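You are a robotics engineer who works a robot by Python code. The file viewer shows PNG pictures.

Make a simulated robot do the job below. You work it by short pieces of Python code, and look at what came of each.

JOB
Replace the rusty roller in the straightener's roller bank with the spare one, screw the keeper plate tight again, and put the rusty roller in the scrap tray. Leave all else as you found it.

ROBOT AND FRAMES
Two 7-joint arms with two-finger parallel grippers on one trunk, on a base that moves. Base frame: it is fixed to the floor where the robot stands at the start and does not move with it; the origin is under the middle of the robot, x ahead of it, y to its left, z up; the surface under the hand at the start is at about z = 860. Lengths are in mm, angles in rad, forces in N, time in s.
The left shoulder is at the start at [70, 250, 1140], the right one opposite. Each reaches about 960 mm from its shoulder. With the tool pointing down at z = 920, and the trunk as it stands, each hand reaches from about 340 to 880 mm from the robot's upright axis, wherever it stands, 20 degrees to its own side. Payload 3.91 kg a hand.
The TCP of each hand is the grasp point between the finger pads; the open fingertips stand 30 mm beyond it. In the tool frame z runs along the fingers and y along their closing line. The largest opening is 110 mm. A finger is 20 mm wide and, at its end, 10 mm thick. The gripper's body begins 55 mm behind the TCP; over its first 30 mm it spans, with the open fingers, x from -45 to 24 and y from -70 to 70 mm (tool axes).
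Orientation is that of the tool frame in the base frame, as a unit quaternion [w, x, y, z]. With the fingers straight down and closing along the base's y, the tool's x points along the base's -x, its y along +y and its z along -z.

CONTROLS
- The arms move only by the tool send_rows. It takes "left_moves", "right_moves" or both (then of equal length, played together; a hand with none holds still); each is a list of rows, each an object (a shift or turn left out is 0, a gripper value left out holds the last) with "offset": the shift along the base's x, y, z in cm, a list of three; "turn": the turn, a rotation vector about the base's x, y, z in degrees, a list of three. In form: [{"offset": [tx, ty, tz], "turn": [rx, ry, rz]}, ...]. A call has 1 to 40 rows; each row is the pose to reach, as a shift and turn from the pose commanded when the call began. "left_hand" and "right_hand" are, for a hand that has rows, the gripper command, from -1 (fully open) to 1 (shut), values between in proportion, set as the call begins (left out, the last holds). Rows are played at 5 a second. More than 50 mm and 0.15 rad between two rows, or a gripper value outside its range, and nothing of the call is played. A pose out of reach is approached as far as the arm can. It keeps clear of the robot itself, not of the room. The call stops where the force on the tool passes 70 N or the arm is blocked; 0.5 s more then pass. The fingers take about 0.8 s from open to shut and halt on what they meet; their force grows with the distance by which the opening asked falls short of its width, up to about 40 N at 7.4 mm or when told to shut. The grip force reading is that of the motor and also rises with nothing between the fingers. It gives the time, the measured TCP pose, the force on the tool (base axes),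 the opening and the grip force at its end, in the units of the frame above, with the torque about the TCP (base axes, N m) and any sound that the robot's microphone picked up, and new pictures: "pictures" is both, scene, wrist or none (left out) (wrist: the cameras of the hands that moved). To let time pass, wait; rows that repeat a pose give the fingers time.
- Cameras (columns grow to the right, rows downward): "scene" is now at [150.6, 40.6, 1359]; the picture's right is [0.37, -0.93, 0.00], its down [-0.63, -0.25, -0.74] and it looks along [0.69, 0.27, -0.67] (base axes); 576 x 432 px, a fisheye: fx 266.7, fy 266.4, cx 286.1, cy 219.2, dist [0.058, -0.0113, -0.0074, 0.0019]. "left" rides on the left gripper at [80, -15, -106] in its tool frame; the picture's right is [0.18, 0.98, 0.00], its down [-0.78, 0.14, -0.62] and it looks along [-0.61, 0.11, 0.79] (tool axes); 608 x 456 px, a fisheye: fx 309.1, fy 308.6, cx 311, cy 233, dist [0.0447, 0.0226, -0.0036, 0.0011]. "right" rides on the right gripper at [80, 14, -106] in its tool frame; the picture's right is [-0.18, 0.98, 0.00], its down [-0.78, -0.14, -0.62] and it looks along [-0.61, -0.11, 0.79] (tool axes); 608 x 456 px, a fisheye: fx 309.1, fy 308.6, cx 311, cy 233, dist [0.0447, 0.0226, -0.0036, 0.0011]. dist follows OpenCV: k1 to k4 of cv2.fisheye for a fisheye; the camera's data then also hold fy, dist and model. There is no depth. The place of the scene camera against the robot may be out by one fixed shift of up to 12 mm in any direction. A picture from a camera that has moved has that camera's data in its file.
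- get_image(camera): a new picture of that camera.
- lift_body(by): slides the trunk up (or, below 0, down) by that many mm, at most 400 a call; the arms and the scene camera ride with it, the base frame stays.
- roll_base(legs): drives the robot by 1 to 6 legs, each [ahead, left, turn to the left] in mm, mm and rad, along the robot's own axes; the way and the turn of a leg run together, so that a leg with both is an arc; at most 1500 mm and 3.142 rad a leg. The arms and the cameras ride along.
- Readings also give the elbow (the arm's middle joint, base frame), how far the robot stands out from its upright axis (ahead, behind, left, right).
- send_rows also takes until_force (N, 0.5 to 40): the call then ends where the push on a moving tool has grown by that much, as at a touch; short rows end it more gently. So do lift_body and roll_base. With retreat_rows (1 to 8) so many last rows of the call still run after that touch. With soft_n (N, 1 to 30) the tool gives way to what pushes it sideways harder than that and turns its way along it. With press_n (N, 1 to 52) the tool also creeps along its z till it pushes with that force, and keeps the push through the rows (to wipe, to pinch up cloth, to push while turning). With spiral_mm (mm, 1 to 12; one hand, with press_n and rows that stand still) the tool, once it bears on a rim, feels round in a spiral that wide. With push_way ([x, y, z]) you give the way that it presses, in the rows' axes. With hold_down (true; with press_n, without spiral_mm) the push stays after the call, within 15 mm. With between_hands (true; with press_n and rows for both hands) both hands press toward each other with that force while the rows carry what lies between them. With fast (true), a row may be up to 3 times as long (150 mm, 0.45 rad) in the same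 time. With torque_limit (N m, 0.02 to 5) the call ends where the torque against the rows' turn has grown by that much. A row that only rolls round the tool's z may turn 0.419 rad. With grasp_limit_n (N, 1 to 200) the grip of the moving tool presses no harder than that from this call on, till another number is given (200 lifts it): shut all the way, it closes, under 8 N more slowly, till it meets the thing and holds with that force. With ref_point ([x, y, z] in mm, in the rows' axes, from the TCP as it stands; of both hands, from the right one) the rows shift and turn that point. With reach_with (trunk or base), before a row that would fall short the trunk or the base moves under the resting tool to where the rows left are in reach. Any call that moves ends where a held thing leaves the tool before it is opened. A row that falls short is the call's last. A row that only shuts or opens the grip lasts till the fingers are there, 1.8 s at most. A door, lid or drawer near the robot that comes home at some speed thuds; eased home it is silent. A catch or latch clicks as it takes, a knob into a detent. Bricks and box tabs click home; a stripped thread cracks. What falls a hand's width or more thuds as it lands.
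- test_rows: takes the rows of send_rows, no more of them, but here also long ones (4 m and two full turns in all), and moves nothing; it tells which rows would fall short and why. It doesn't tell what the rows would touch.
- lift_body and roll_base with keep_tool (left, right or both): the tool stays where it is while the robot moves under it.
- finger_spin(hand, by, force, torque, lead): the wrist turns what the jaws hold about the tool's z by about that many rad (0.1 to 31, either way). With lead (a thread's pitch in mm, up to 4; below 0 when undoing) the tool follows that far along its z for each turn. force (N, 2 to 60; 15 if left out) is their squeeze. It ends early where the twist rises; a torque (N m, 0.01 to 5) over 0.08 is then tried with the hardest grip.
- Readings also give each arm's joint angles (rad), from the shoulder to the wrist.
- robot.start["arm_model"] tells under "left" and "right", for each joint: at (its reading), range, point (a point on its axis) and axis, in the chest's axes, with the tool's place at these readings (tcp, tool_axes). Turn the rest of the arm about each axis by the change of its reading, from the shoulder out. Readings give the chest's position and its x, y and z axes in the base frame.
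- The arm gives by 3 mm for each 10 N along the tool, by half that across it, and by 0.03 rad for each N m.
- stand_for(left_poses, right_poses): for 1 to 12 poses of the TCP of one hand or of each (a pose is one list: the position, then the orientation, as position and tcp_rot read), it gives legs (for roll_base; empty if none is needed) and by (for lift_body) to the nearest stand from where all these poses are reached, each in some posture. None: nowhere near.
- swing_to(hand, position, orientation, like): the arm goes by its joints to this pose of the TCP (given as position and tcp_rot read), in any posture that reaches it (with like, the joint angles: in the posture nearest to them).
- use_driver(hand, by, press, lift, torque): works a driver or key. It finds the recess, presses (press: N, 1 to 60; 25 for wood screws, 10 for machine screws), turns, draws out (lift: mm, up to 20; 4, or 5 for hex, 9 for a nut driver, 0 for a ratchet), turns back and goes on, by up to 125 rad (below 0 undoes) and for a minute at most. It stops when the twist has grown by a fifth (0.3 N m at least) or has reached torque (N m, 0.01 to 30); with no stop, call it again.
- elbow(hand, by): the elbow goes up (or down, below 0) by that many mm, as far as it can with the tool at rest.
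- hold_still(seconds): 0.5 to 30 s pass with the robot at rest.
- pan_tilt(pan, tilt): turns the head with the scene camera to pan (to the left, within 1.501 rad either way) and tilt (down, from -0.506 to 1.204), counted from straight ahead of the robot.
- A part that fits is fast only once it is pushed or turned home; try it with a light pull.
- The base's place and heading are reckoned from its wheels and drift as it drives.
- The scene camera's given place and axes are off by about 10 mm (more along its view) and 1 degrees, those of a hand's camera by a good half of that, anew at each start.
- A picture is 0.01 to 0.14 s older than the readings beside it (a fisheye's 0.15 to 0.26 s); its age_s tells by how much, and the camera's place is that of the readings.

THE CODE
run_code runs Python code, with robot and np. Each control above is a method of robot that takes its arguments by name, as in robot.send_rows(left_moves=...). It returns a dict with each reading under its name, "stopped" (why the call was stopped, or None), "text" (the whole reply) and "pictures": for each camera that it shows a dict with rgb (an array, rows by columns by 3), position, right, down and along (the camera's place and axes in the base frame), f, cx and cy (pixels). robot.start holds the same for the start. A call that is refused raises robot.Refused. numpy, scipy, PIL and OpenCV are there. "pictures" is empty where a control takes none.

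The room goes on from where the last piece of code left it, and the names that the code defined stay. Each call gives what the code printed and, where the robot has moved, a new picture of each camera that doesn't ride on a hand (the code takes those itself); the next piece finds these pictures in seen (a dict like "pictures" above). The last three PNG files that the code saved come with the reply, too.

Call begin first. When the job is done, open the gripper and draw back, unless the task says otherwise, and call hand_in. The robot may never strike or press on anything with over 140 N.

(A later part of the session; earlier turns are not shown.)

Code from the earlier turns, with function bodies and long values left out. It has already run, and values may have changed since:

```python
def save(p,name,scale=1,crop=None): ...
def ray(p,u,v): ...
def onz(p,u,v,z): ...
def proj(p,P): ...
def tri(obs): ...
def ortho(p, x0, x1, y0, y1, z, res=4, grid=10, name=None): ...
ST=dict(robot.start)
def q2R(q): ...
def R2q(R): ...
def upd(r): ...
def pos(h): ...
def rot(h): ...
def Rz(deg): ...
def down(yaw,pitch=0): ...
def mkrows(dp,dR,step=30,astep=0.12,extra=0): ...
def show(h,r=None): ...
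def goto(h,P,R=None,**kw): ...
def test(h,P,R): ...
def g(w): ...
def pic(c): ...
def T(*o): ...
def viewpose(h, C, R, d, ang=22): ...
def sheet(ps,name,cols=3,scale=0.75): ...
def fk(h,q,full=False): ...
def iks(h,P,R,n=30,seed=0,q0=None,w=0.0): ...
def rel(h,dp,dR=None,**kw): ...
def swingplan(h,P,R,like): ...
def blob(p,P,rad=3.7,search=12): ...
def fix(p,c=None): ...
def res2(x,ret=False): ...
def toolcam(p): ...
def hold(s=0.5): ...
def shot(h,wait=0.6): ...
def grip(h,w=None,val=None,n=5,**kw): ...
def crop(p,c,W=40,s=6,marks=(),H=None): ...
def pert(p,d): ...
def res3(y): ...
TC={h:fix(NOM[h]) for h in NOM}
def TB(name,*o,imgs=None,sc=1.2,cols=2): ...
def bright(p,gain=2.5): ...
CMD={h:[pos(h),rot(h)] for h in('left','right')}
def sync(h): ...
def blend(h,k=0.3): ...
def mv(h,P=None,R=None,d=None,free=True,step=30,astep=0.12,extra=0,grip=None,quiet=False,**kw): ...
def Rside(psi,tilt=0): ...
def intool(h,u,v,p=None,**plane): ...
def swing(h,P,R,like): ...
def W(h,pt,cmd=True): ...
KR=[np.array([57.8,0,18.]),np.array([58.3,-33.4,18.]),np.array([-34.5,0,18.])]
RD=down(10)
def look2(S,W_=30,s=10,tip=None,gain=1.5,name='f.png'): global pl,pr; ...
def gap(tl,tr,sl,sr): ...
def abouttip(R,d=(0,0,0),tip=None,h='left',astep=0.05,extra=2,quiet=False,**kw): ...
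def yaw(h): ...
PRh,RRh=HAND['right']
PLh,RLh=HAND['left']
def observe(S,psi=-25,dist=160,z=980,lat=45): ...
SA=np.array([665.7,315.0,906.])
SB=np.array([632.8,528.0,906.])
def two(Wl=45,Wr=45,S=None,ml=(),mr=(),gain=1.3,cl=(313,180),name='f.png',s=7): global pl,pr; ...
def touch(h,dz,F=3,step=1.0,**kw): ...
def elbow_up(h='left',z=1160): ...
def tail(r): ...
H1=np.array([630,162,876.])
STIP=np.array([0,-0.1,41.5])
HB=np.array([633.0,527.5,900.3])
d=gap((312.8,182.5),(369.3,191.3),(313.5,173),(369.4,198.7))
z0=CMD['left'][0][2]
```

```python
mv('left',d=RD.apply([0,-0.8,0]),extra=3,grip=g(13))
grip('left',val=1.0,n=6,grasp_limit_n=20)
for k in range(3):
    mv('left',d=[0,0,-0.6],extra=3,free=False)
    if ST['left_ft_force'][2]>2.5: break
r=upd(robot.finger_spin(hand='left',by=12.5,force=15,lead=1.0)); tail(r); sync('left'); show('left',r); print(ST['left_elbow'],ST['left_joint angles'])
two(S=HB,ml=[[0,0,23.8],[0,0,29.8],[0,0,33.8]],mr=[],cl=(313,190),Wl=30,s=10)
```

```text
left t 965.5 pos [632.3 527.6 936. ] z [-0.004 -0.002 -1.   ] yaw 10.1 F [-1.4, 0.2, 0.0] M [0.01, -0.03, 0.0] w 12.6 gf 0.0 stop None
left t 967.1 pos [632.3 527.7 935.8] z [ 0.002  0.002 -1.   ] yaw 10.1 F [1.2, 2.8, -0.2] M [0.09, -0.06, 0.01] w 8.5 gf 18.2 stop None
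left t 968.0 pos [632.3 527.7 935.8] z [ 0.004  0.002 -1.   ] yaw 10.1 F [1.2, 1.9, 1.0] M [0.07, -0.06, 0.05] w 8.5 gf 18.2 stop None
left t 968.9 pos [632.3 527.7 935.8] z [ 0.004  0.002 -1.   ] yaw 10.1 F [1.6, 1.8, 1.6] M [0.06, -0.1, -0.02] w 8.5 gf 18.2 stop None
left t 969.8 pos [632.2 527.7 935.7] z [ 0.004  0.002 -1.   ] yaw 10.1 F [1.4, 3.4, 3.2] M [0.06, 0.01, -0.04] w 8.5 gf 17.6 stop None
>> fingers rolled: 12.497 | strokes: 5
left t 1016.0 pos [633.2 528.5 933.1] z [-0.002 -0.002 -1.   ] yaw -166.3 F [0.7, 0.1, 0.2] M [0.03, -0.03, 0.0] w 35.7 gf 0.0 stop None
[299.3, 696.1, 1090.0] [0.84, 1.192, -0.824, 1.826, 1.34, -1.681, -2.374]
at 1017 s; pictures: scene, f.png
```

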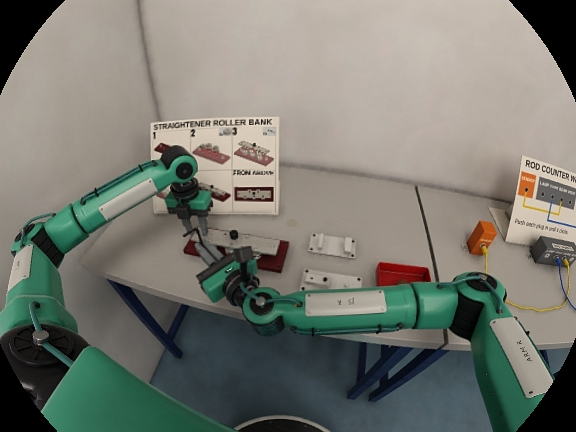

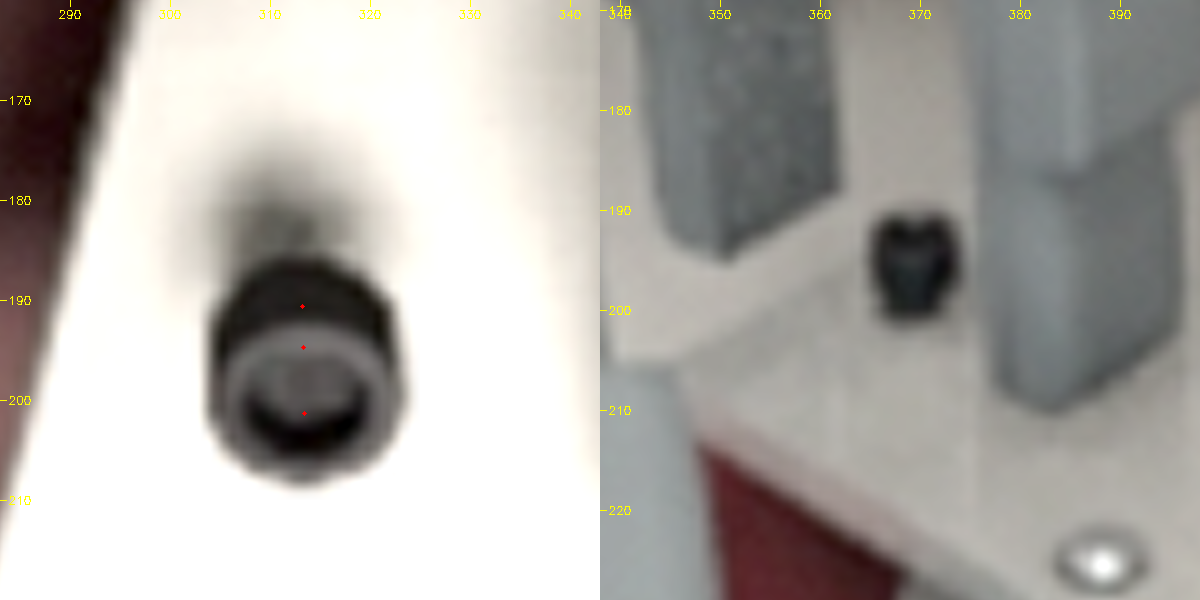

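```python
elbow_up(z=1160)
mv('left',[632.8,528.1,934.6],down(-100),grip=g(16),astep=0.14); mv('left',R=down(10),astep=0.14,extra=2)
two(S=HB,ml=[[0,0,25.8],[0,0,31.8]],mr=[],cl=(313,190),Wl=30,s=10,name='f0.png')
r=upd(robot.finger_spin(hand='left',by=19,force=15,lead=1.0)); tail(r); sync('left'); show('left',r); print(ST['left_elbow'],ST['left_joint angles'])
two(S=HB,ml=[[0,0,25.8],[0,0,31.8]],mr=[],cl=(313,190),Wl=30,s=10)
```

```text
elbow [306.2, 705.1, 1157.7] [1.337, 1.271, -1.445, 1.826, 1.478, -1.492, -2.342]
left t 1020.3 pos [632.7 527.2 935.8] z [-0.002 -0.004 -1.   ] yaw -99.7 F [-0.4, -1.5, -0.5] M [0.0, 0.0, -0.02] w 15.8 gf 0.1 stop None
left t 1023.5 pos [633.3 529.1 934. ] z [-0.004 -0.    -1.   ] yaw 10.2 F [-0.1, -0.5, 0.7] M [0.01, -0.01, 0.0] w 15.8 gf 0.1 stop None
>> fingers rolled: 19.007 | strokes: 7
left t 1078.7 pos [633.3 527.7 932. ] z [ 0.002  0.006 -1.   ] yaw -179.3 F [0.6, 0.0, -0.2] M [-0.02, 0.01, -0.01] w 15.8 gf 0.0 stop None
[301.6, 690.6, 1080.1] [0.801, 1.178, -0.771, 1.833, 1.316, -1.705, -2.601]
at 1079 s; pictures: scene, f0.png, f.png
```

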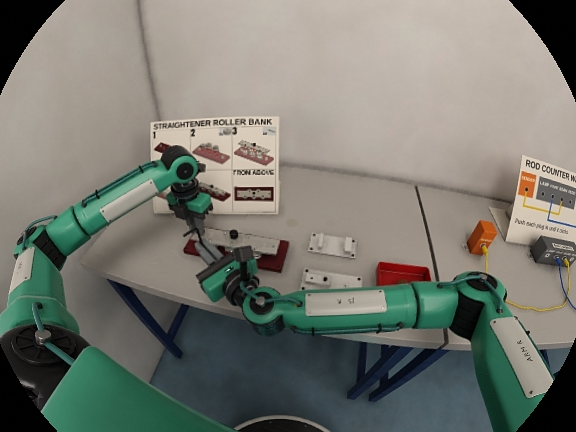

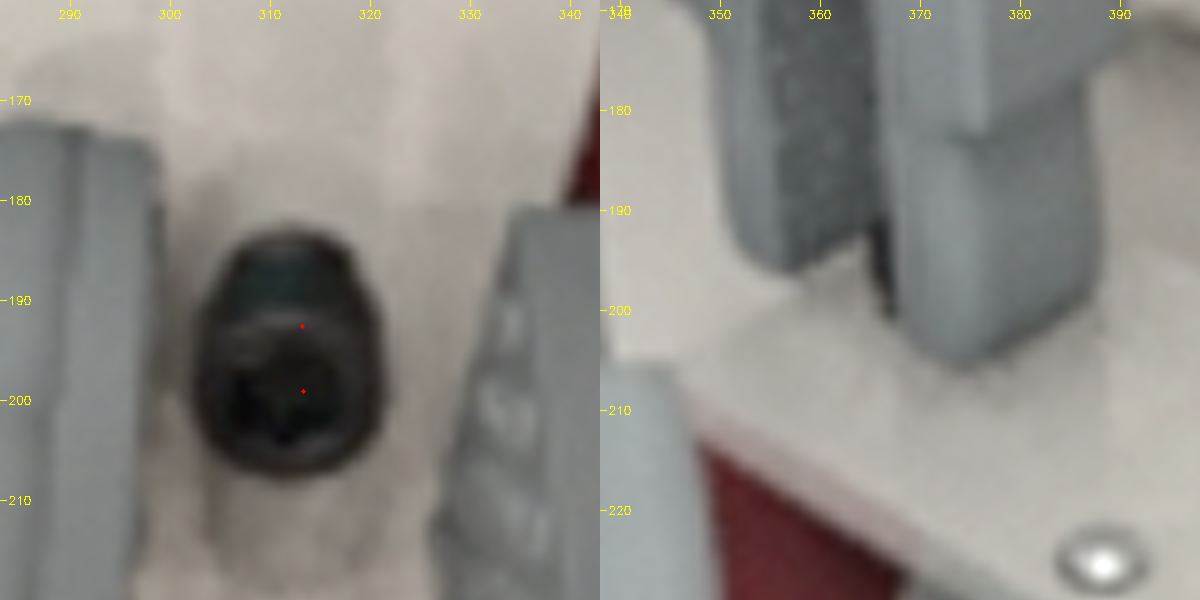

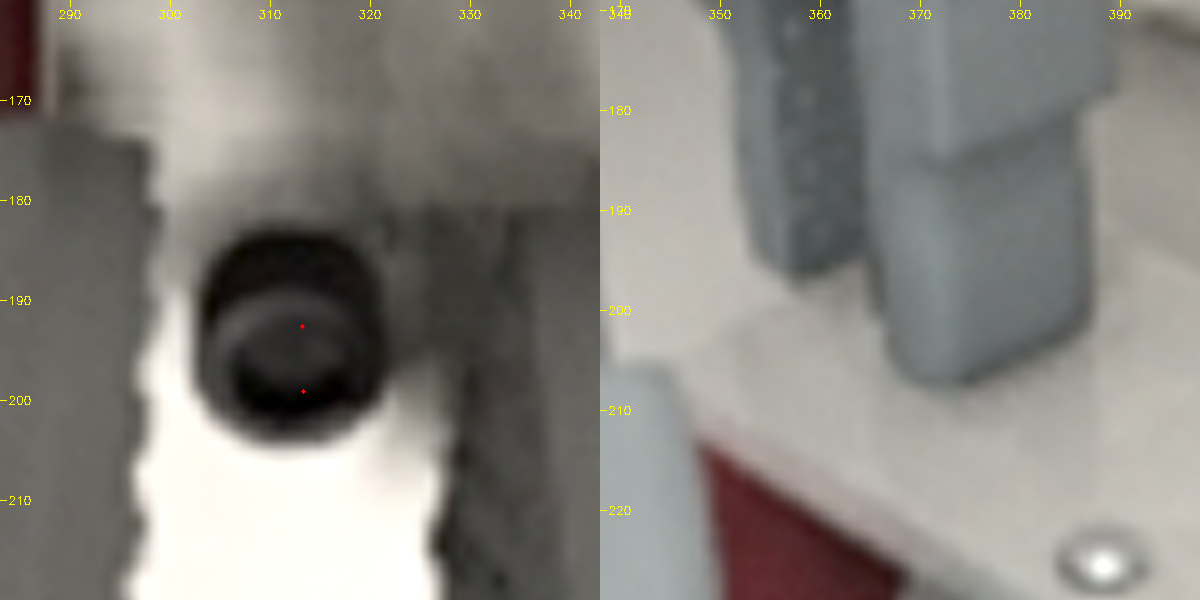

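```python
mv('left',d=[0,0,20],step=5); elbow_up(z=1160)
mv('left',R=Rz(95)*CMD['left'][1],astep=0.14); mv('left',[SB[0],SB[1],1000],RD,astep=0.14,grip=g(20))
observe(H1,z=995,dist=150); observe(H1,z=960,dist=150)
mv('left',[629.6,163.5,990],RD); elbow_up(z=1150)
mv('left',[629.6,163.5,925],RD,step=15)
mv('left',[629.6,163.5,913],RD,step=3,until_force=3)
r=touch('left',8)
two(S=H1,ml=[[0,0,23],[0,0,29]],mr=[],cl=(313,195),Wl=30,s=10)
```

```text
left t 1080.5 pos [633.6 527.8 952.4] z [ 0.002  0.006 -1.   ] yaw -179.3 F [-0.3, 0.1, -0.1] M [-0.02, 0.0, 0.0] w 15.8 gf 0.0 stop None
elbow [307.3, 703.6, 1153.2] [1.265, 1.267, -1.323, 1.836, 1.461, -1.553, -2.564]
left t 1084.9 pos [632.8 526.4 952.5] z [-0.006  0.003 -1.   ] yaw -83.9 F [-0.7, 0.4, -0.2] M [-0.01, 0.0, 0.02] w 15.8 gf 0.1 stop None
left t 1087.6 pos [ 631.7  529.7 1000.5] z [-0.002 -0.002 -1.   ] yaw 10.0 F [0.3, 0.0, 0.0] M [0.01, 0.0, 0.01] w 19.3 gf 0.0 stop None
right t 1090.5 pos [526.8  44.7 995.4] z [ 0.423  0.906 -0.004] yaw -71.5 F [0.6, 0.1, 0.4] M [-0.03, 0.0, -0.01] w 4.2 gf 39.3 stop None
right t 1091.3 pos [525.4  44.9 960.1] z [ 0.424  0.906 -0.003] yaw -76.0 F [-0.8, 0.3, 0.3] M [-0.01, 0.02, 0.03] w 4.2 gf 39.1 stop None
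left t 1094.9 pos [630.  163.8 988.4] z [-0.002 -0.    -1.   ] yaw 9.8 F [-0.7, 0.8, -0.1] M [0.0, 0.0, 0.01] w 19.3 gf 0.1 stop None
elbow [520.4, 516.5, 1148.4] [1.428, 0.545, -1.435, 1.888, 1.473, -1.669, 1.508]
left t 1097.1 pos [629.7 161.9 925.1] z [-0.002 -0.    -1.   ] yaw 9.8 F [0.5, 0.0, -0.2] M [0.01, 0.0, -0.07] w 19.3 gf 0.1 stop None
left t 1098.6 pos [630.  163.4 912.8] z [-0.002 -0.    -1.   ] yaw 9.8 F [0.2, 0.1, -0.6] M [-0.01, 0.02, 0.04] w 19.3 gf 0.1 stop None
left t 1100.7 pos [629.5 163.3 907.8] z [-0.002 -0.    -1.   ] yaw 9.8 F [0.5, -0.3, 0.5] M [0.0, -0.02, 0.01] w 19.3 gf 0.1 stop stopped in row 8 (left hand): the force on the tool changed by as much as was asked; the commanded pose now lies on the row's line, as far along as the tool got
at 1101 s; pictures: scene, f.png
```

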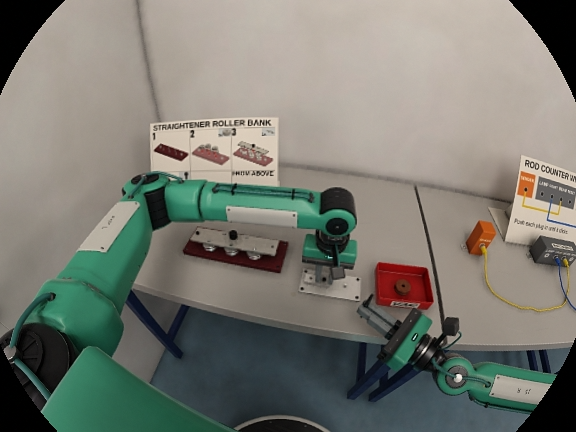

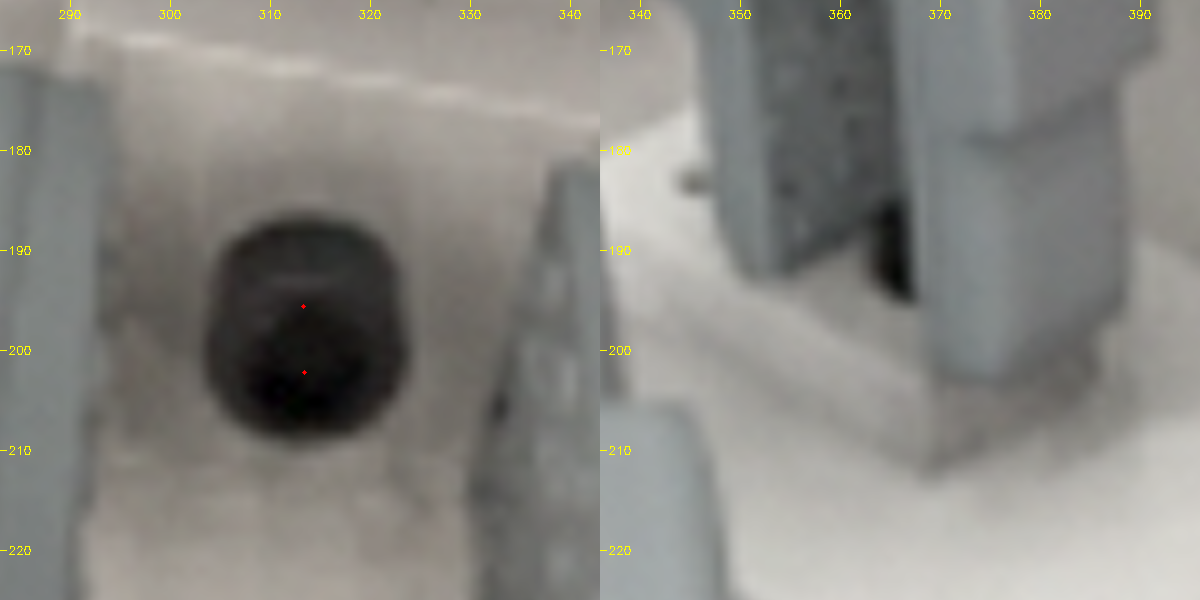

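```python
mv('left',d=RD.apply([0.3,0.1,0])+[0,0,0.3],extra=3,grip=g(13))
grip('left',val=1.0,n=6,grasp_limit_n=28)
mv('left',d=[0,0,16],step=2,until_force=6,free=False)
mv('left',d=[0,0,65])
HA=np.array([666.3,314.2,900.3])
mv('left',[HA[0],HA[1],990],RD); elbow_up(z=1150)
observe(SA,z=972,dist=155)
mv('left',HA+[0,0,5]-RD.apply(STIP),RD,step=12,extra=2)
two(S=HA,ml=[STIP,STIP+[0,0,5]],mr=[HA,W('left',STIP)],cl=(313,180),Wl=30,s=10)
```

```text
left t 1102.5 pos [629.  163.6 908.1] z [-0.006  0.001 -1.   ] yaw 10.1 F [-0.3, -0.7, 0.3] M [0.02, -0.02, 0.02] w 13.0 gf 0.0 stop None
left t 1104.1 pos [629.1 163.1 907.9] z [-0.003  0.006 -1.   ] yaw 10.1 F [0.9, 0.5, -0.4] M [0.02, -0.02, -0.01] w 8.6 gf 28.3 stop None
left t 1106.1 pos [628.4 162.7 924.9] z [-0.     0.004 -1.   ] yaw 10.1 F [-0.1, -0.6, 0.5] M [-0.01, 0.02, 0.06] w 8.6 gf 28.0 stop None
left t 1107.3 pos [630.3 162.3 988.4] z [-0.     0.004 -1.   ] yaw 10.1 F [0.7, 0.5, 0.6] M [0.0, -0.01, -0.04] w 8.6 gf 28.1 stop None
left t 1109.1 pos [667.4 315.1 989.8] z [-0.     0.004 -1.   ] yaw 10.1 F [0.2, 0.3, -1.1] M [0.03, -0.01, 0.02] w 8.6 gf 27.8 stop None
elbow [445.4, 615.5, 1150.1] [1.41, 0.848, -1.389, 1.857, 1.482, -1.66, 1.178]
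right t 1110.9 pos [557.6 194.1 971.4] z [ 0.424  0.906 -0.002] yaw -102.5 F [0.1, -0.5, 0.4] M [0.0, -0.02, -0.02] w 4.2 gf 40.3 stop None
left t 1112.7 pos [665.9 314.1 947.2] z [ 0.003 -0.006 -1.   ] yaw 10.1 F [0.4, 0.3, -0.4] M [0.04, -0.01, -0.01] w 8.6 gf 28.0 stop None
at 1113 s; pictures: scene, f.png
```

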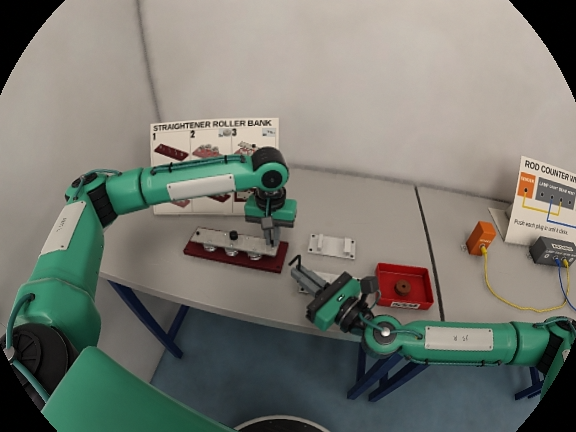

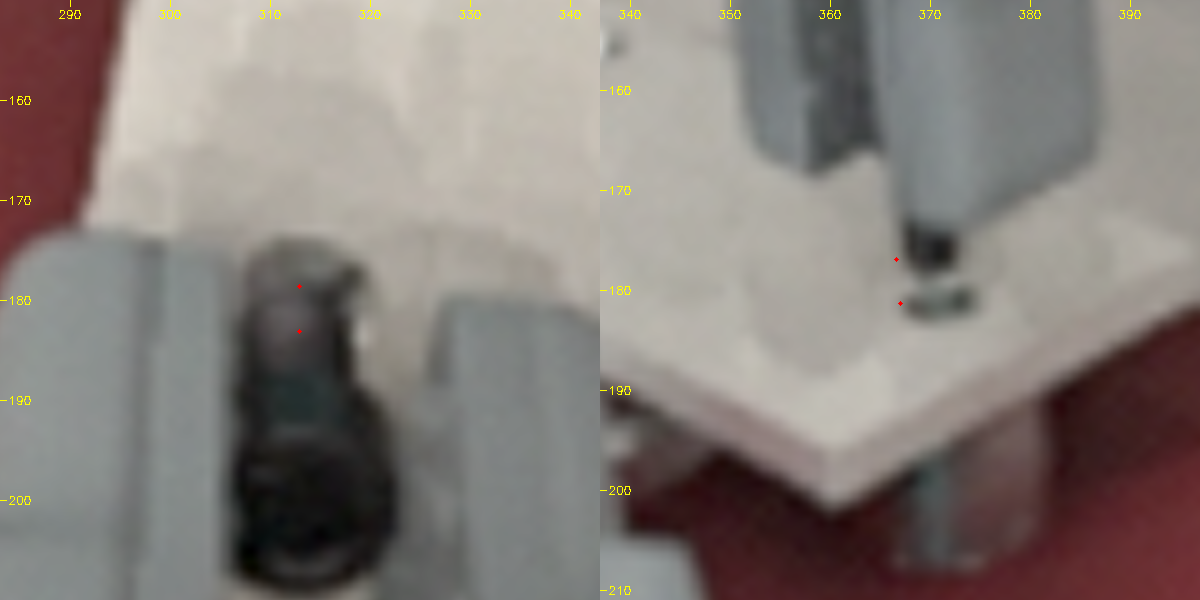

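```python
d=gap((312.8,183.2),(370.2,176.4),(313.5,179.6),(371,180.6))
mv('left',d=[d[0],d[1],d[2]+2.5],extra=2)
z0=CMD['left'][0][2]
r=touch('left',12,F=3)
print('went',z0-pos('left')[2])
two(S=HA,ml=[STIP],mr=[],cl=(313,190),Wl=30,s=10)
```

```text
tip [668.7 312.4 905.4] [array([-0.7,  0.9]), array([-0.5,  0.3])] target [669.4 312.9 900. ] [array([-0.8,  1.1]), array([-0.6,  0.4])] diff [ 0.72  0.58 -5.39]
left t 1114.0 pos [667.6 315.6 944.4] z [ 0.003 -0.006 -1.   ] yaw 10.1 F [-0.1, 0.8, -0.3] M [-0.01, 0.05, -0.02] w 8.6 gf 27.7 stop None
left t 1116.9 pos [666.5 313.8 934.5] z [ 0.003 -0.006 -1.   ] yaw 10.1 F [0.0, -1.2, -0.3] M [0.02, 0.03, -0.02] w 8.6 gf 28.6 stop stopped in row 12 (left hand): the force on the tool changed by as much as was asked; the commanded pose now lies on the row's line, as far along as the tool got
went 9.64196121765417
at 1117 s; pictures: scene, f.png
```

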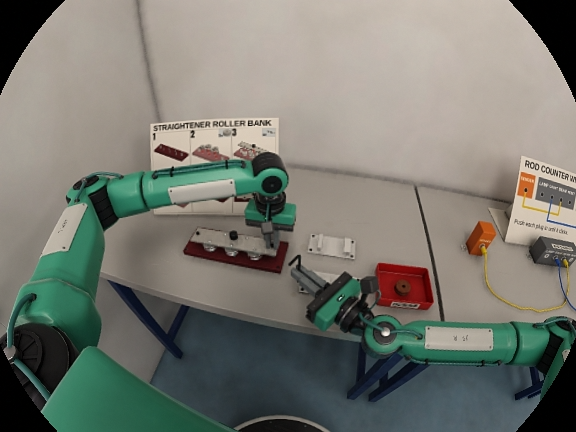

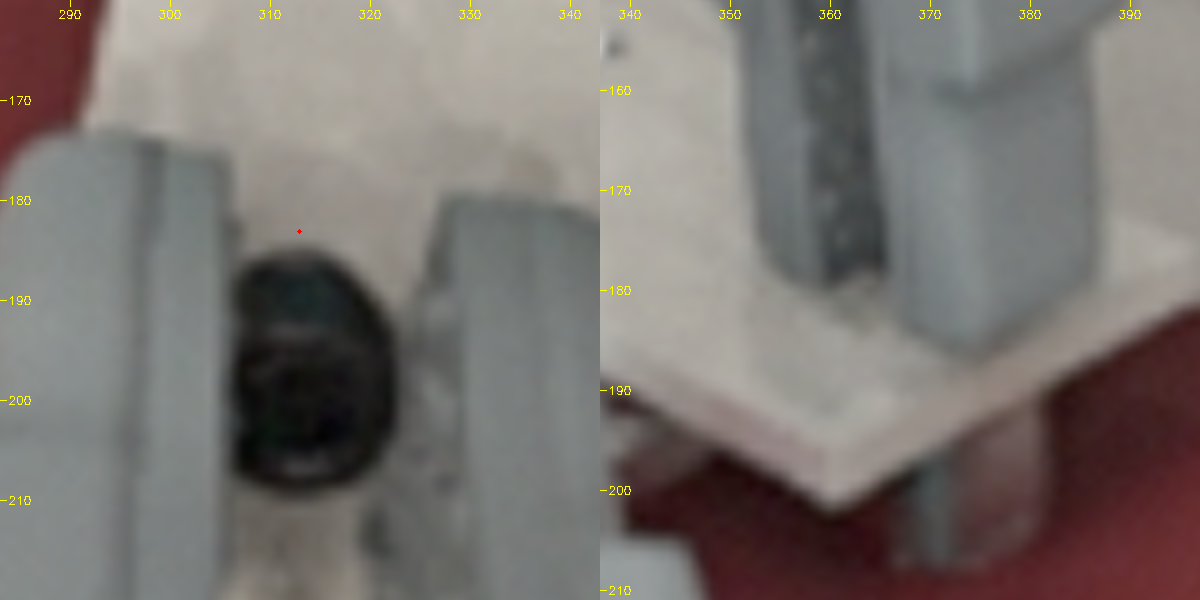

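```python
grip('left',16,n=4)
two(S=HA,ml=[[0,0,23.8],[0,0,29.8],[0,0,34.8]],mr=[],cl=(313,190),Wl=30,s=10,name='f0.png')
mv('left',d=[0,0,0.8],extra=2)
grip('left',val=1.0,n=6,grasp_limit_n=20)
for k in range(4):
    mv('left',d=[0,0,-0.6],extra=3,free=False)
    if ST['left_ft_force'][2]>2.5: break
r=upd(robot.finger_spin(hand='left',by=12.5,force=15,lead=1.0)); tail(r); sync('left'); show('left',r); print(ST['left_elbow'],ST['left_joint angles'])
two(S=HA,ml=[[0,0,23.8],[0,0,29.8],[0,0,33.8]],mr=[],cl=(313,190),Wl=30,s=10)
```

```text
left t 1118.6 pos [666.6 314.2 934.4] z [ 0.001 -0.006 -1.   ] yaw 10.0 F [0.1, 0.2, 0.0] M [0.03, 0.0, -0.01] w 15.9 gf 0.1 stop None
left t 1119.9 pos [666.5 315.3 935.3] z [ 0.001 -0.006 -1.   ] yaw 10.0 F [-0.4, 0.7, -0.5] M [0.01, 0.02, -0.01] w 15.9 gf 0.1 stop None
left t 1121.7 pos [665.8 314.  934.9] z [ 0.001 -0.006 -1.   ] yaw 10.0 F [-0.3, -1.0, 0.4] M [-0.05, 0.03, 0.01] w 8.9 gf 26.9 stop None
left t 1122.6 pos [665.8 314.1 934.9] z [ 0.001 -0.006 -1.   ] yaw 10.0 F [0.1, -0.8, -0.5] M [0.0, -0.01, 0.01] w 8.9 gf 26.1 stop None
left t 1123.5 pos [665.8 314.1 934.9] z [ 0.001 -0.006 -1.   ] yaw 10.0 F [0.1, -1.4, 0.2] M [-0.01, 0.03, 0.02] w 8.9 gf 27.2 stop None
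left t 1124.4 pos [665.8 314.  934.9] z [ 0.001 -0.006 -1.   ] yaw 10.0 F [-1.0, -0.5, 2.3] M [0.02, -0.01, -0.02] w 8.9 gf 26.6 stop None
left t 1125.3 pos [665.8 314.  934.9] z [ 0.001 -0.006 -1.   ] yaw 10.0 F [0.5, -0.6, 2.7] M [-0.04, -0.02, 0.02] w 8.9 gf 26.9 stop None
>> fingers rolled: 12.497 | strokes: 5
left t 1160.1 pos [667.1 314.7 933.1] z [ 0.001 -0.01  -1.   ] yaw -166.4 F [0.0, 0.0, 0.3] M [-0.02, 0.02, 0.01] w 15.9 gf 0.1 stop None
[434.0, 601.9, 1068.1] [1.103, 0.803, -1.129, 1.847, 1.286, -1.733, -1.951]
at 1161 s; pictures: scene, f0.png, f.png
```

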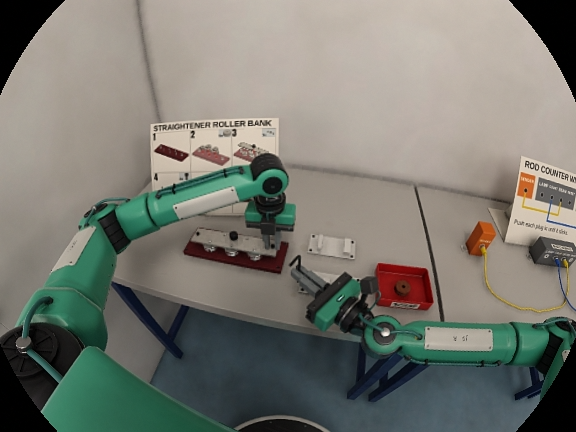

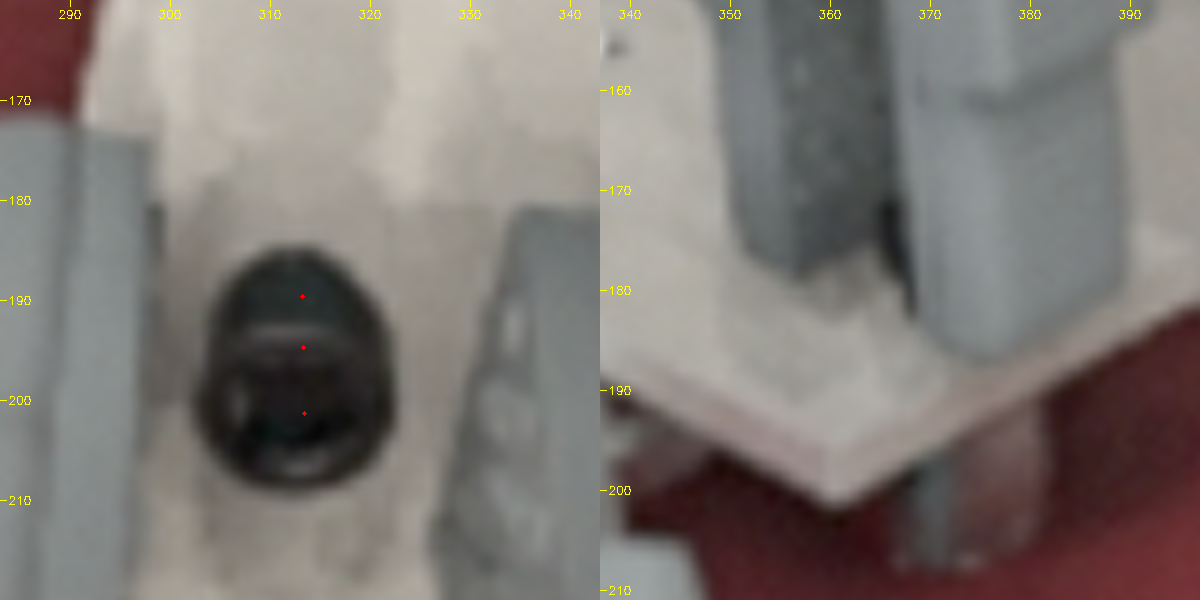

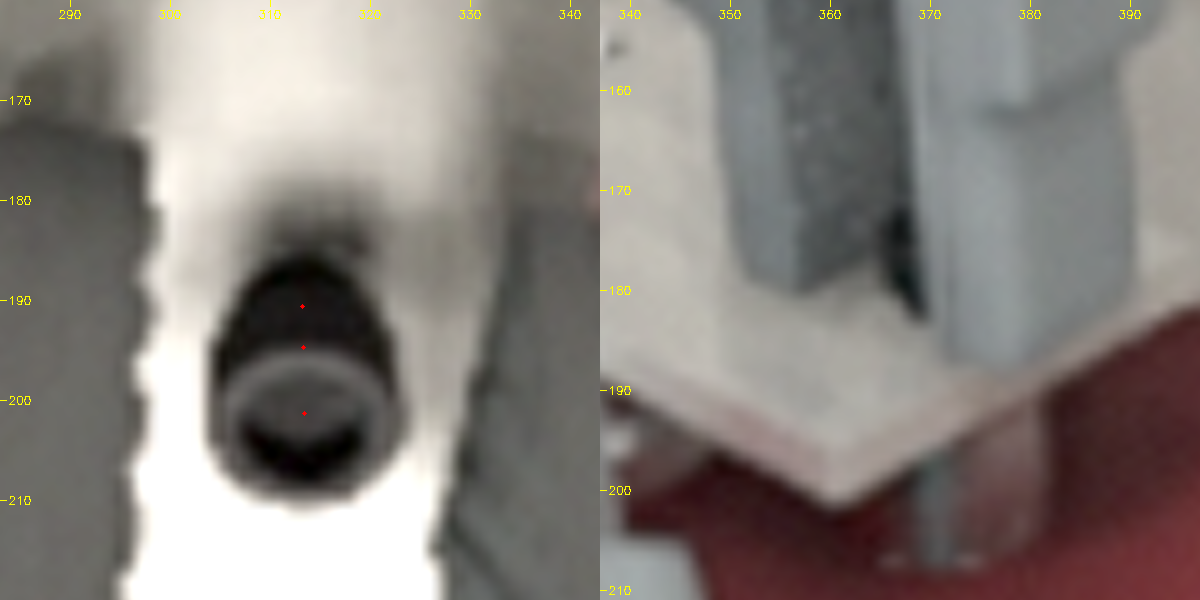

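```python
elbow_up(z=1160)
mv('left',[666.4,314.3,935.0],down(-80),astep=0.14); mv('left',R=down(10),astep=0.14,extra=2)
two(S=HA,ml=[[0,0,23.8],[0,0,29.8],[0,0,34.8]],mr=[],cl=(313,190),Wl=30,s=10,name='f0.png')
grip('left',val=1.0,n=6,grasp_limit_n=20)
for k in range(3):
    mv('left',d=[0,0,0.7],extra=3,free=False)
    if ST['left_ft_force'][2]<-3: break
mv('left',d=[0,0,-0.7*(k+1)],extra=3,free=False)
```

```text
elbow [450.0, 614.5, 1151.6] [1.442, 0.853, -1.569, 1.848, 1.463, -1.492, -1.901]
left t 1164.5 pos [666.1 314.4 934.9] z [-0.008  0.006 -1.   ] yaw -79.8 F [-0.2, -0.2, -0.3] M [0.03, 0.0, -0.02] w 15.9 gf 0.0 stop None
left t 1167.4 pos [665.9 314.3 935.5] z [-0.004 -0.    -1.   ] yaw 10.2 F [0.2, 0.4, -0.8] M [0.02, -0.03, -0.02] w 15.9 gf 0.0 stop None
left t 1169.8 pos [666.3 314.3 935.3] z [-0.006 -0.001 -1.   ] yaw 10.2 F [1.1, 2.5, 0.6] M [0.04, -0.03, -0.04] w 8.5 gf 26.5 stop None
left t 1170.7 pos [666.3 314.3 935.3] z [-0.006 -0.001 -1.   ] yaw 10.1 F [2.1, 2.8, -0.2] M [0.05, -0.06, 0.02] w 8.5 gf 26.6 stop None
left t 1171.6 pos [666.3 314.3 935.3] z [-0.006 -0.001 -1.   ] yaw 10.2 F [1.1, 2.3, 0.6] M [0.01, -0.04, 0.0] w 8.5 gf 26.5 stop None
left t 1172.5 pos [666.3 314.3 935.4] z [-0.006 -0.001 -1.   ] yaw 10.1 F [1.4, 1.9, -1.7] M [0.05, -0.01, 0.06] w 8.5 gf 26.2 stop None
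left t 1173.4 pos [666.2 314.3 935.4] z [-0.006 -0.001 -1.   ] yaw 10.2 F [1.5, 2.5, 0.3] M [0.05, -0.05, 0.05] w 8.5 gf 26.2 stop None
at 1173 s; pictures: scene, f0.png
```

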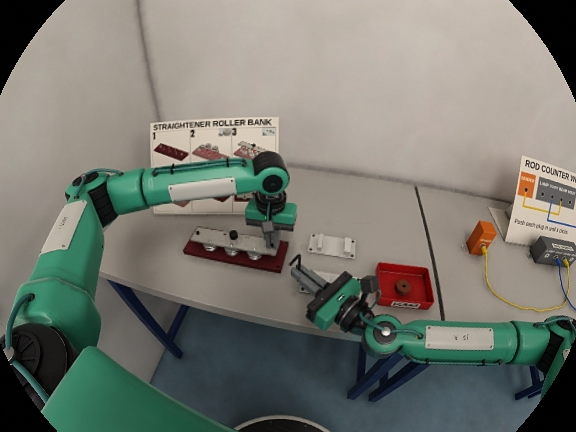

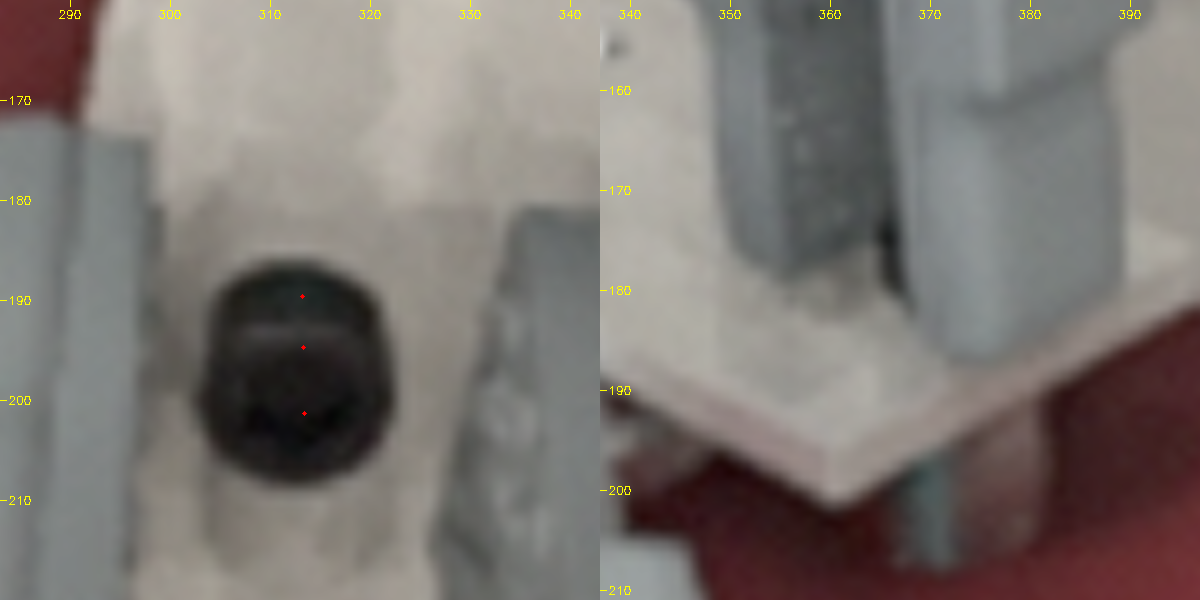

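```python
mv('left',d=[0.3,0.3,-0.3],extra=2,free=False)
r=upd(robot.finger_spin(hand='left',by=20,force=15,lead=1.0)); tail(r); sync('left'); show('left',r); print(ST['left_elbow'],ST['left_joint angles'])
mv('left',d=[0,0,25],step=5,grip=g(30)); elbow_up(z=1160)
q7=ST['left_joint angles'][6]
if q7<-1: mv('left',R=Rz(90)*CMD['left'][1],astep=0.14)
mv('left',R=RD,astep=0.14)
two(S=HA,ml=[],mr=[],cl=(313,170),Wl=30,s=10)
```

```text
left t 1174.1 pos [666.3 314.3 935.4] z [-0.006 -0.003 -1.   ] yaw 10.1 F [-1.7, 2.4, -0.1] M [0.06, 0.0, 0.03] w 8.5 gf 26.0 stop None
>> fingers rolled: 20.001 | strokes: 8
left t 1235.0 pos [665.9 314.5 930.9] z [ 0.001 -0.014 -1.   ] yaw -56.5 F [0.6, 0.3, 0.4] M [-0.02, 0.02, -0.01] w 15.7 gf 0.0 stop None
[428.0, 584.5, 1014.4] [0.93, 0.726, -0.883, 1.85, 1.169, -1.881, -0.086]
left t 1236.5 pos [667.5 314.9 955.6] z [ 0.009 -0.009 -1.   ] yaw -56.5 F [0.4, -0.4, 0.1] M [0.02, 0.0, 0.01] w 29.9 gf 0.0 stop None
elbow [444.0, 619.1, 1153.7] [1.471, 0.862, -1.529, 1.866, 1.496, -1.545, 0.023]
left t 1240.1 pos [667.4 314.7 955.9] z [-0.002  0.004 -1.   ] yaw 10.0 F [-0.2, 0.0, -0.4] M [0.0, 0.02, 0.02] w 29.9 gf 0.1 stop None
at 1241 s; pictures: scene, f.png
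```

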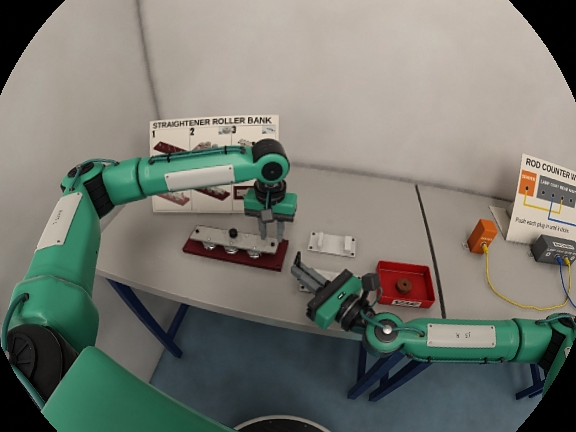

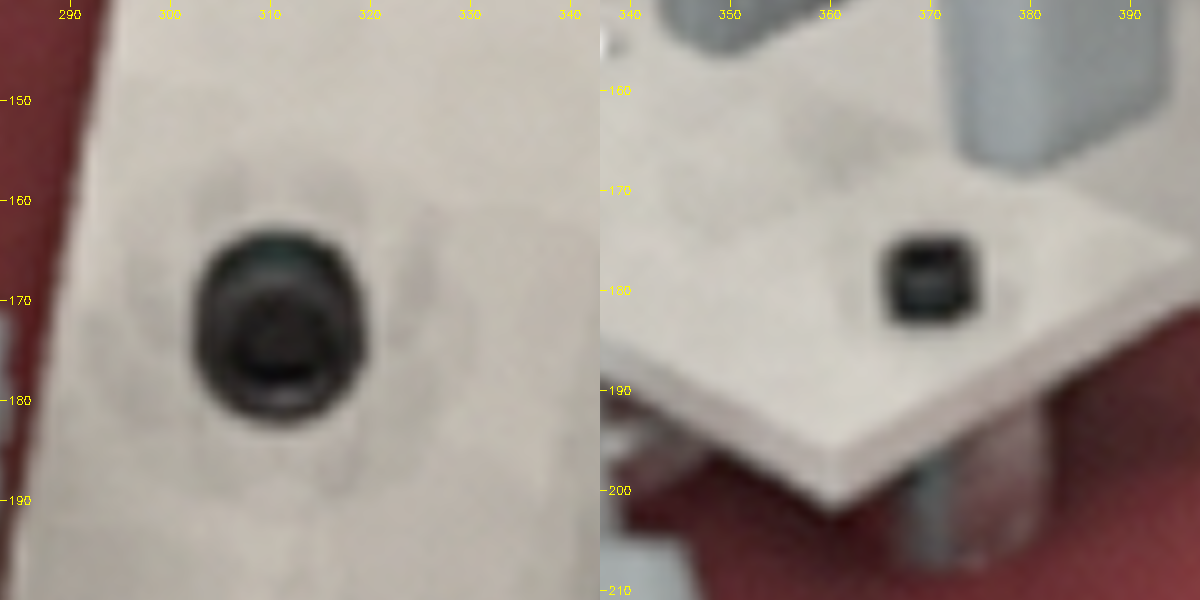

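```python
mv('left',[650,330,1110],RD)
mv('right',PRh,RRh)
mv('left',PLh+[0,70,62],RLh,grip=g(30))
mv('left',PLh+[0,0,60],RLh,step=15)
pl=fix(shot('left')); pr=fix(shot('right',0))
sheet([crop(pl,(310,170),80,4,[proj(TC['left'],np.array(k)+[0,0,60]) for k in([-6,0,-11],[27.4,0,-11])]),crop(pr,(270,130),80,4,[proj(TC['right'],k) for k in KR])],'f.png',2,1)
```

```text
left t 1242.4 pos [ 649.6  329.3 1112.4] z [-0.002  0.004 -1.   ] yaw 9.9 F [0.3, -0.3, 0.8] M [0.0, 0.03, 0.04] w 29.9 gf 0.1 stop None
right t 1243.4 pos [ 608.8  191.  1010.5] z [ 0.502  0.865 -0.008] yaw -105.1 F [-0.3, 0.5, -0.8] M [0.0, 0.01, 0.01] w 4.0 gf 39.1 stop None
left t 1244.9 pos [ 613.2  278.1 1122.5] z [-0.003  0.005 -1.   ] yaw -30.3 F [-0.3, 0.0, 0.4] M [-0.02, 0.01, -0.04] w 29.9 gf 0.0 stop None
left t 1246.5 pos [ 615.   209.4 1116.9] z [-0.005  0.003 -1.   ] yaw -30.0 F [0.0, -0.1, -0.2] M [0.01, -0.01, 0.01] w 29.9 gf 0.1 stop None
at 1247 s; pictures: scene, f.png
```

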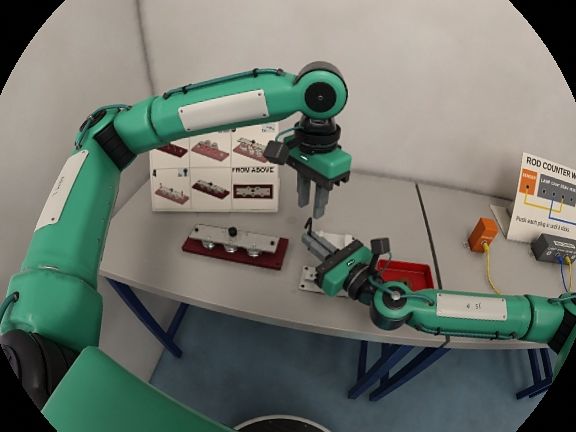

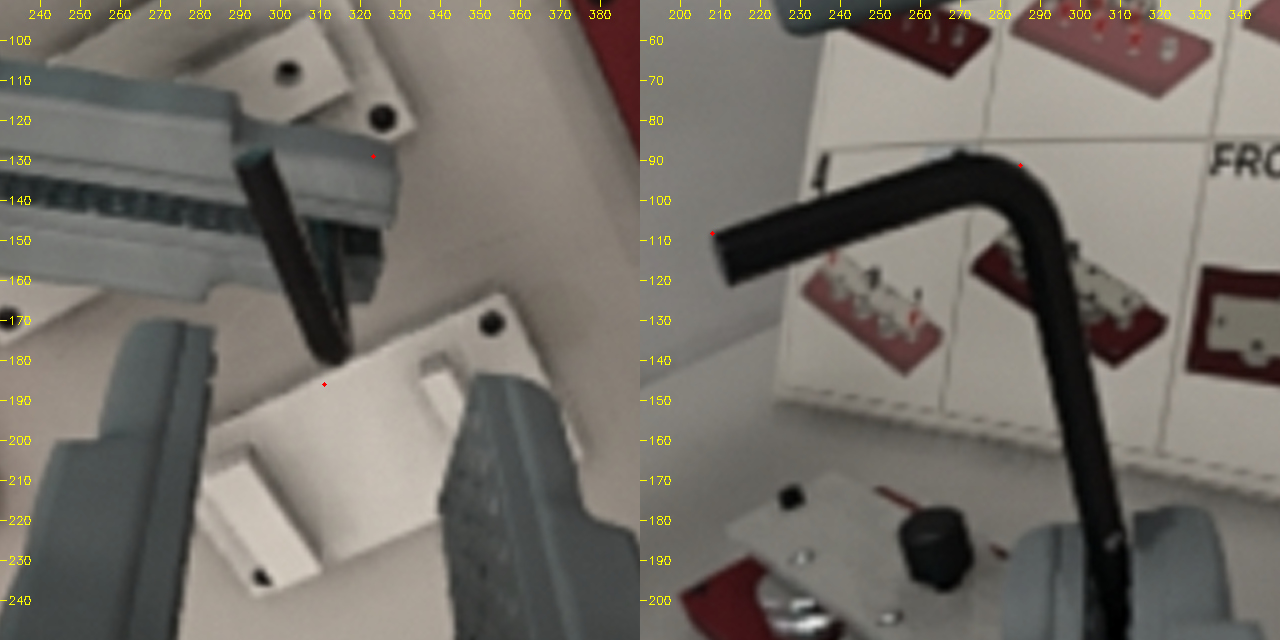

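```python
E,e1=tri([(pl,293.5,129.5),(pr,210.3,114.7)]); Cn,e2=tri([(pl,314.7,183),(pr,283.3,91.5)]); Mk,e3=tri([(pl,312,158),(pr,308.3,185)])
print(E,e1,Cn,e2,np.linalg.norm(E-Cn)); v=E-Cn; ang=np.degrees(np.arctan2(-v[1],-v[0])); print(ang)
Ri=CMD['right'][1].inv(); print(Ri.apply(Cn-CMD['right'][0]),Ri.apply(E-CMD['right'][0]))
RL2=down(ang)
mv('left',Cn-RL2.apply([-6,0,-11])+[0,0,60],RL2,extra=2)
pl=fix(shot('left')); pr=fix(shot('right',0))
sheet([crop(pl,(310,170),80,4,[proj(TC['left'],np.array(k)+[0,0,60]) for k in([-6,0,-11],[27.4,0,-11],[-6,0,35])]),crop(pr,(270,110),80,4,[proj(TC['right'],k) for k in KR])],'f.png',2,1)
```

```text
[ 587.68228112  207.52553443 1067.44481303] [array([-0.2, -0.6]), array([ 0.7, -0.5])] [ 619.91047045  207.51639249 1066.87479482] [array([-0.1, -1.8]), array([ 1.8, -1.6])] 32.23323116923271
-0.016252687233608457
[56.72246499  0.22451252 19.58934411] [ 57.26288625 -27.67199336   3.4501342 ]
left t 1248.6 pos [ 614.   208.2 1114.5] z [-0.004  0.002 -1.   ] yaw 0.0 F [0.5, 0.3, 0.2] M [0.02, 0.0, -0.01] w 29.9 gf 0.1 stop None
at 1249 s; pictures: scene, f.png
```

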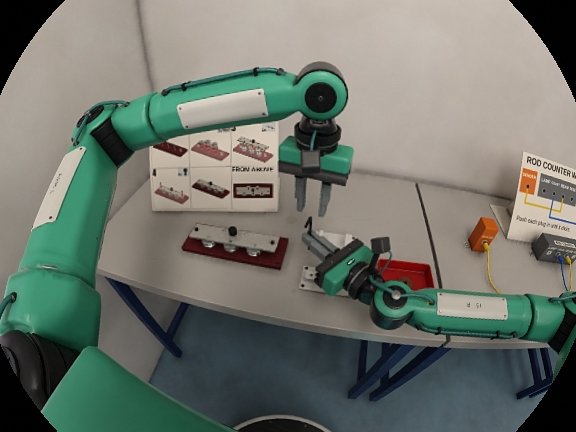

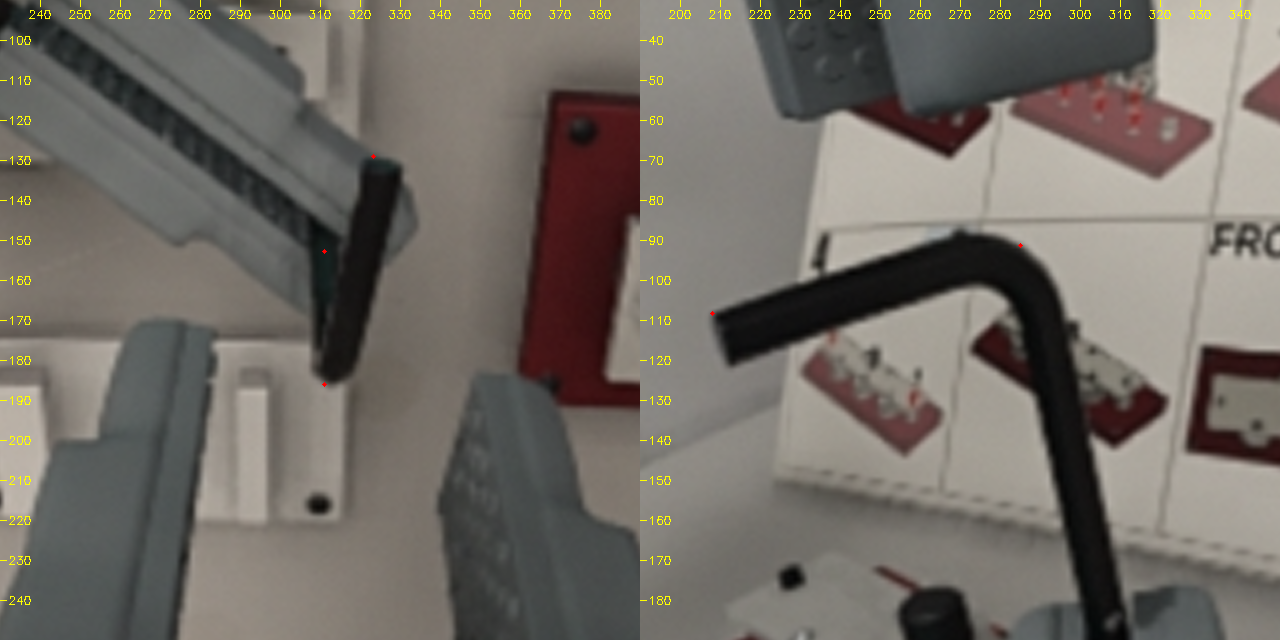

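```python
mv('left',d=RL2.apply([0,0.9,0]),quiet=True)
r=mv('left',d=[0,0,-57.5],step=6,until_force=4)
assert not r['stopped']
pl=fix(shot('left')); a=pl
grip('left',10,n=4); r=grip('left',val=1.0,n=5,grasp_limit_n=200); show('right')
assert 3<ST['left_gripper_width']<5.5
grip('right',40,n=5); show('left')
mv('right',d=CMD['right'][1].apply([0,0,-50]),step=10)
pl=fix(shot('left')); pr=fix(shot('right',0)); show('left')
mk=[proj(TC['left'],k) for k in([-6,0,-11],[27.4,0,-11],[-6,0,81],[10,0,-11])]
sheet([crop(a,(310,200),70,4,mk),crop(pl,(310,200),70,4,mk),crop(pr,(290,150),70,4,[proj(pr,W('left',[-6,0,81]))])],'f.png',3,1)
```

```text
left t 1252.4 pos [ 614.2  208.2 1057.3] z [ 0.  0. -1.] yaw -0.2 F [0.2, -0.8, 0.7] M [-0.01, 0.01, 0.02] w 29.9 gf 0.1 stop None
left t 1254.7 pos [ 614.2  208.2 1057.8] z [-0.004  0.    -1.   ] yaw -0.1 F [0.6, 0.8, -0.1] M [0.04, -0.03, 0.02] w 9.3 gf 0.1 stop None
left t 1256.1 pos [ 613.8  207.9 1057.6] z [-0.    -0.004 -1.   ] yaw -0.2 F [1.2, 0.6, 0.8] M [-0.14, -0.1, -0.01] w 4.7 gf 39.4 stop None
right t 1256.1 pos [ 608.4  190.7 1010.3] z [ 0.501  0.865 -0.004] yaw -150.0 F [-0.8, -0.6, -0.2] M [0.15, -0.01, 0.01] w 4.0 gf 40.4 stop None
right t 1257.7 pos [ 608.6  190.8 1010.4] z [ 0.499  0.866 -0.004] yaw -150.0 F [-0.2, 0.4, 0.0] M [0.02, -0.01, 0.01] w 39.8 gf 0.0 stop None
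left t 1257.7 pos [ 614.2  207.2 1058.3] z [ 0.002 -0.002 -1.   ] yaw -0.2 F [0.0, -0.8, 0.0] M [0.0, 0.01, -0.01] w 4.7 gf 39.1 stop None
right t 1259.3 pos [ 585.3  146.7 1011.4] z [ 0.5    0.866 -0.003] yaw -168.4 F [0.3, 0.0, -0.9] M [0.02, 0.01, 0.0] w 39.8 gf 0.0 stop None
left t 1259.9 pos [ 614.5  207.3 1058.3] z [ 0.002 -0.    -1.   ] yaw -0.2 F [-0.1, 0.2, 0.1] M [0.02, 0.02, 0.03] w 4.7 gf 39.9 stop None
at 1260 s; pictures: scene, f.png
```

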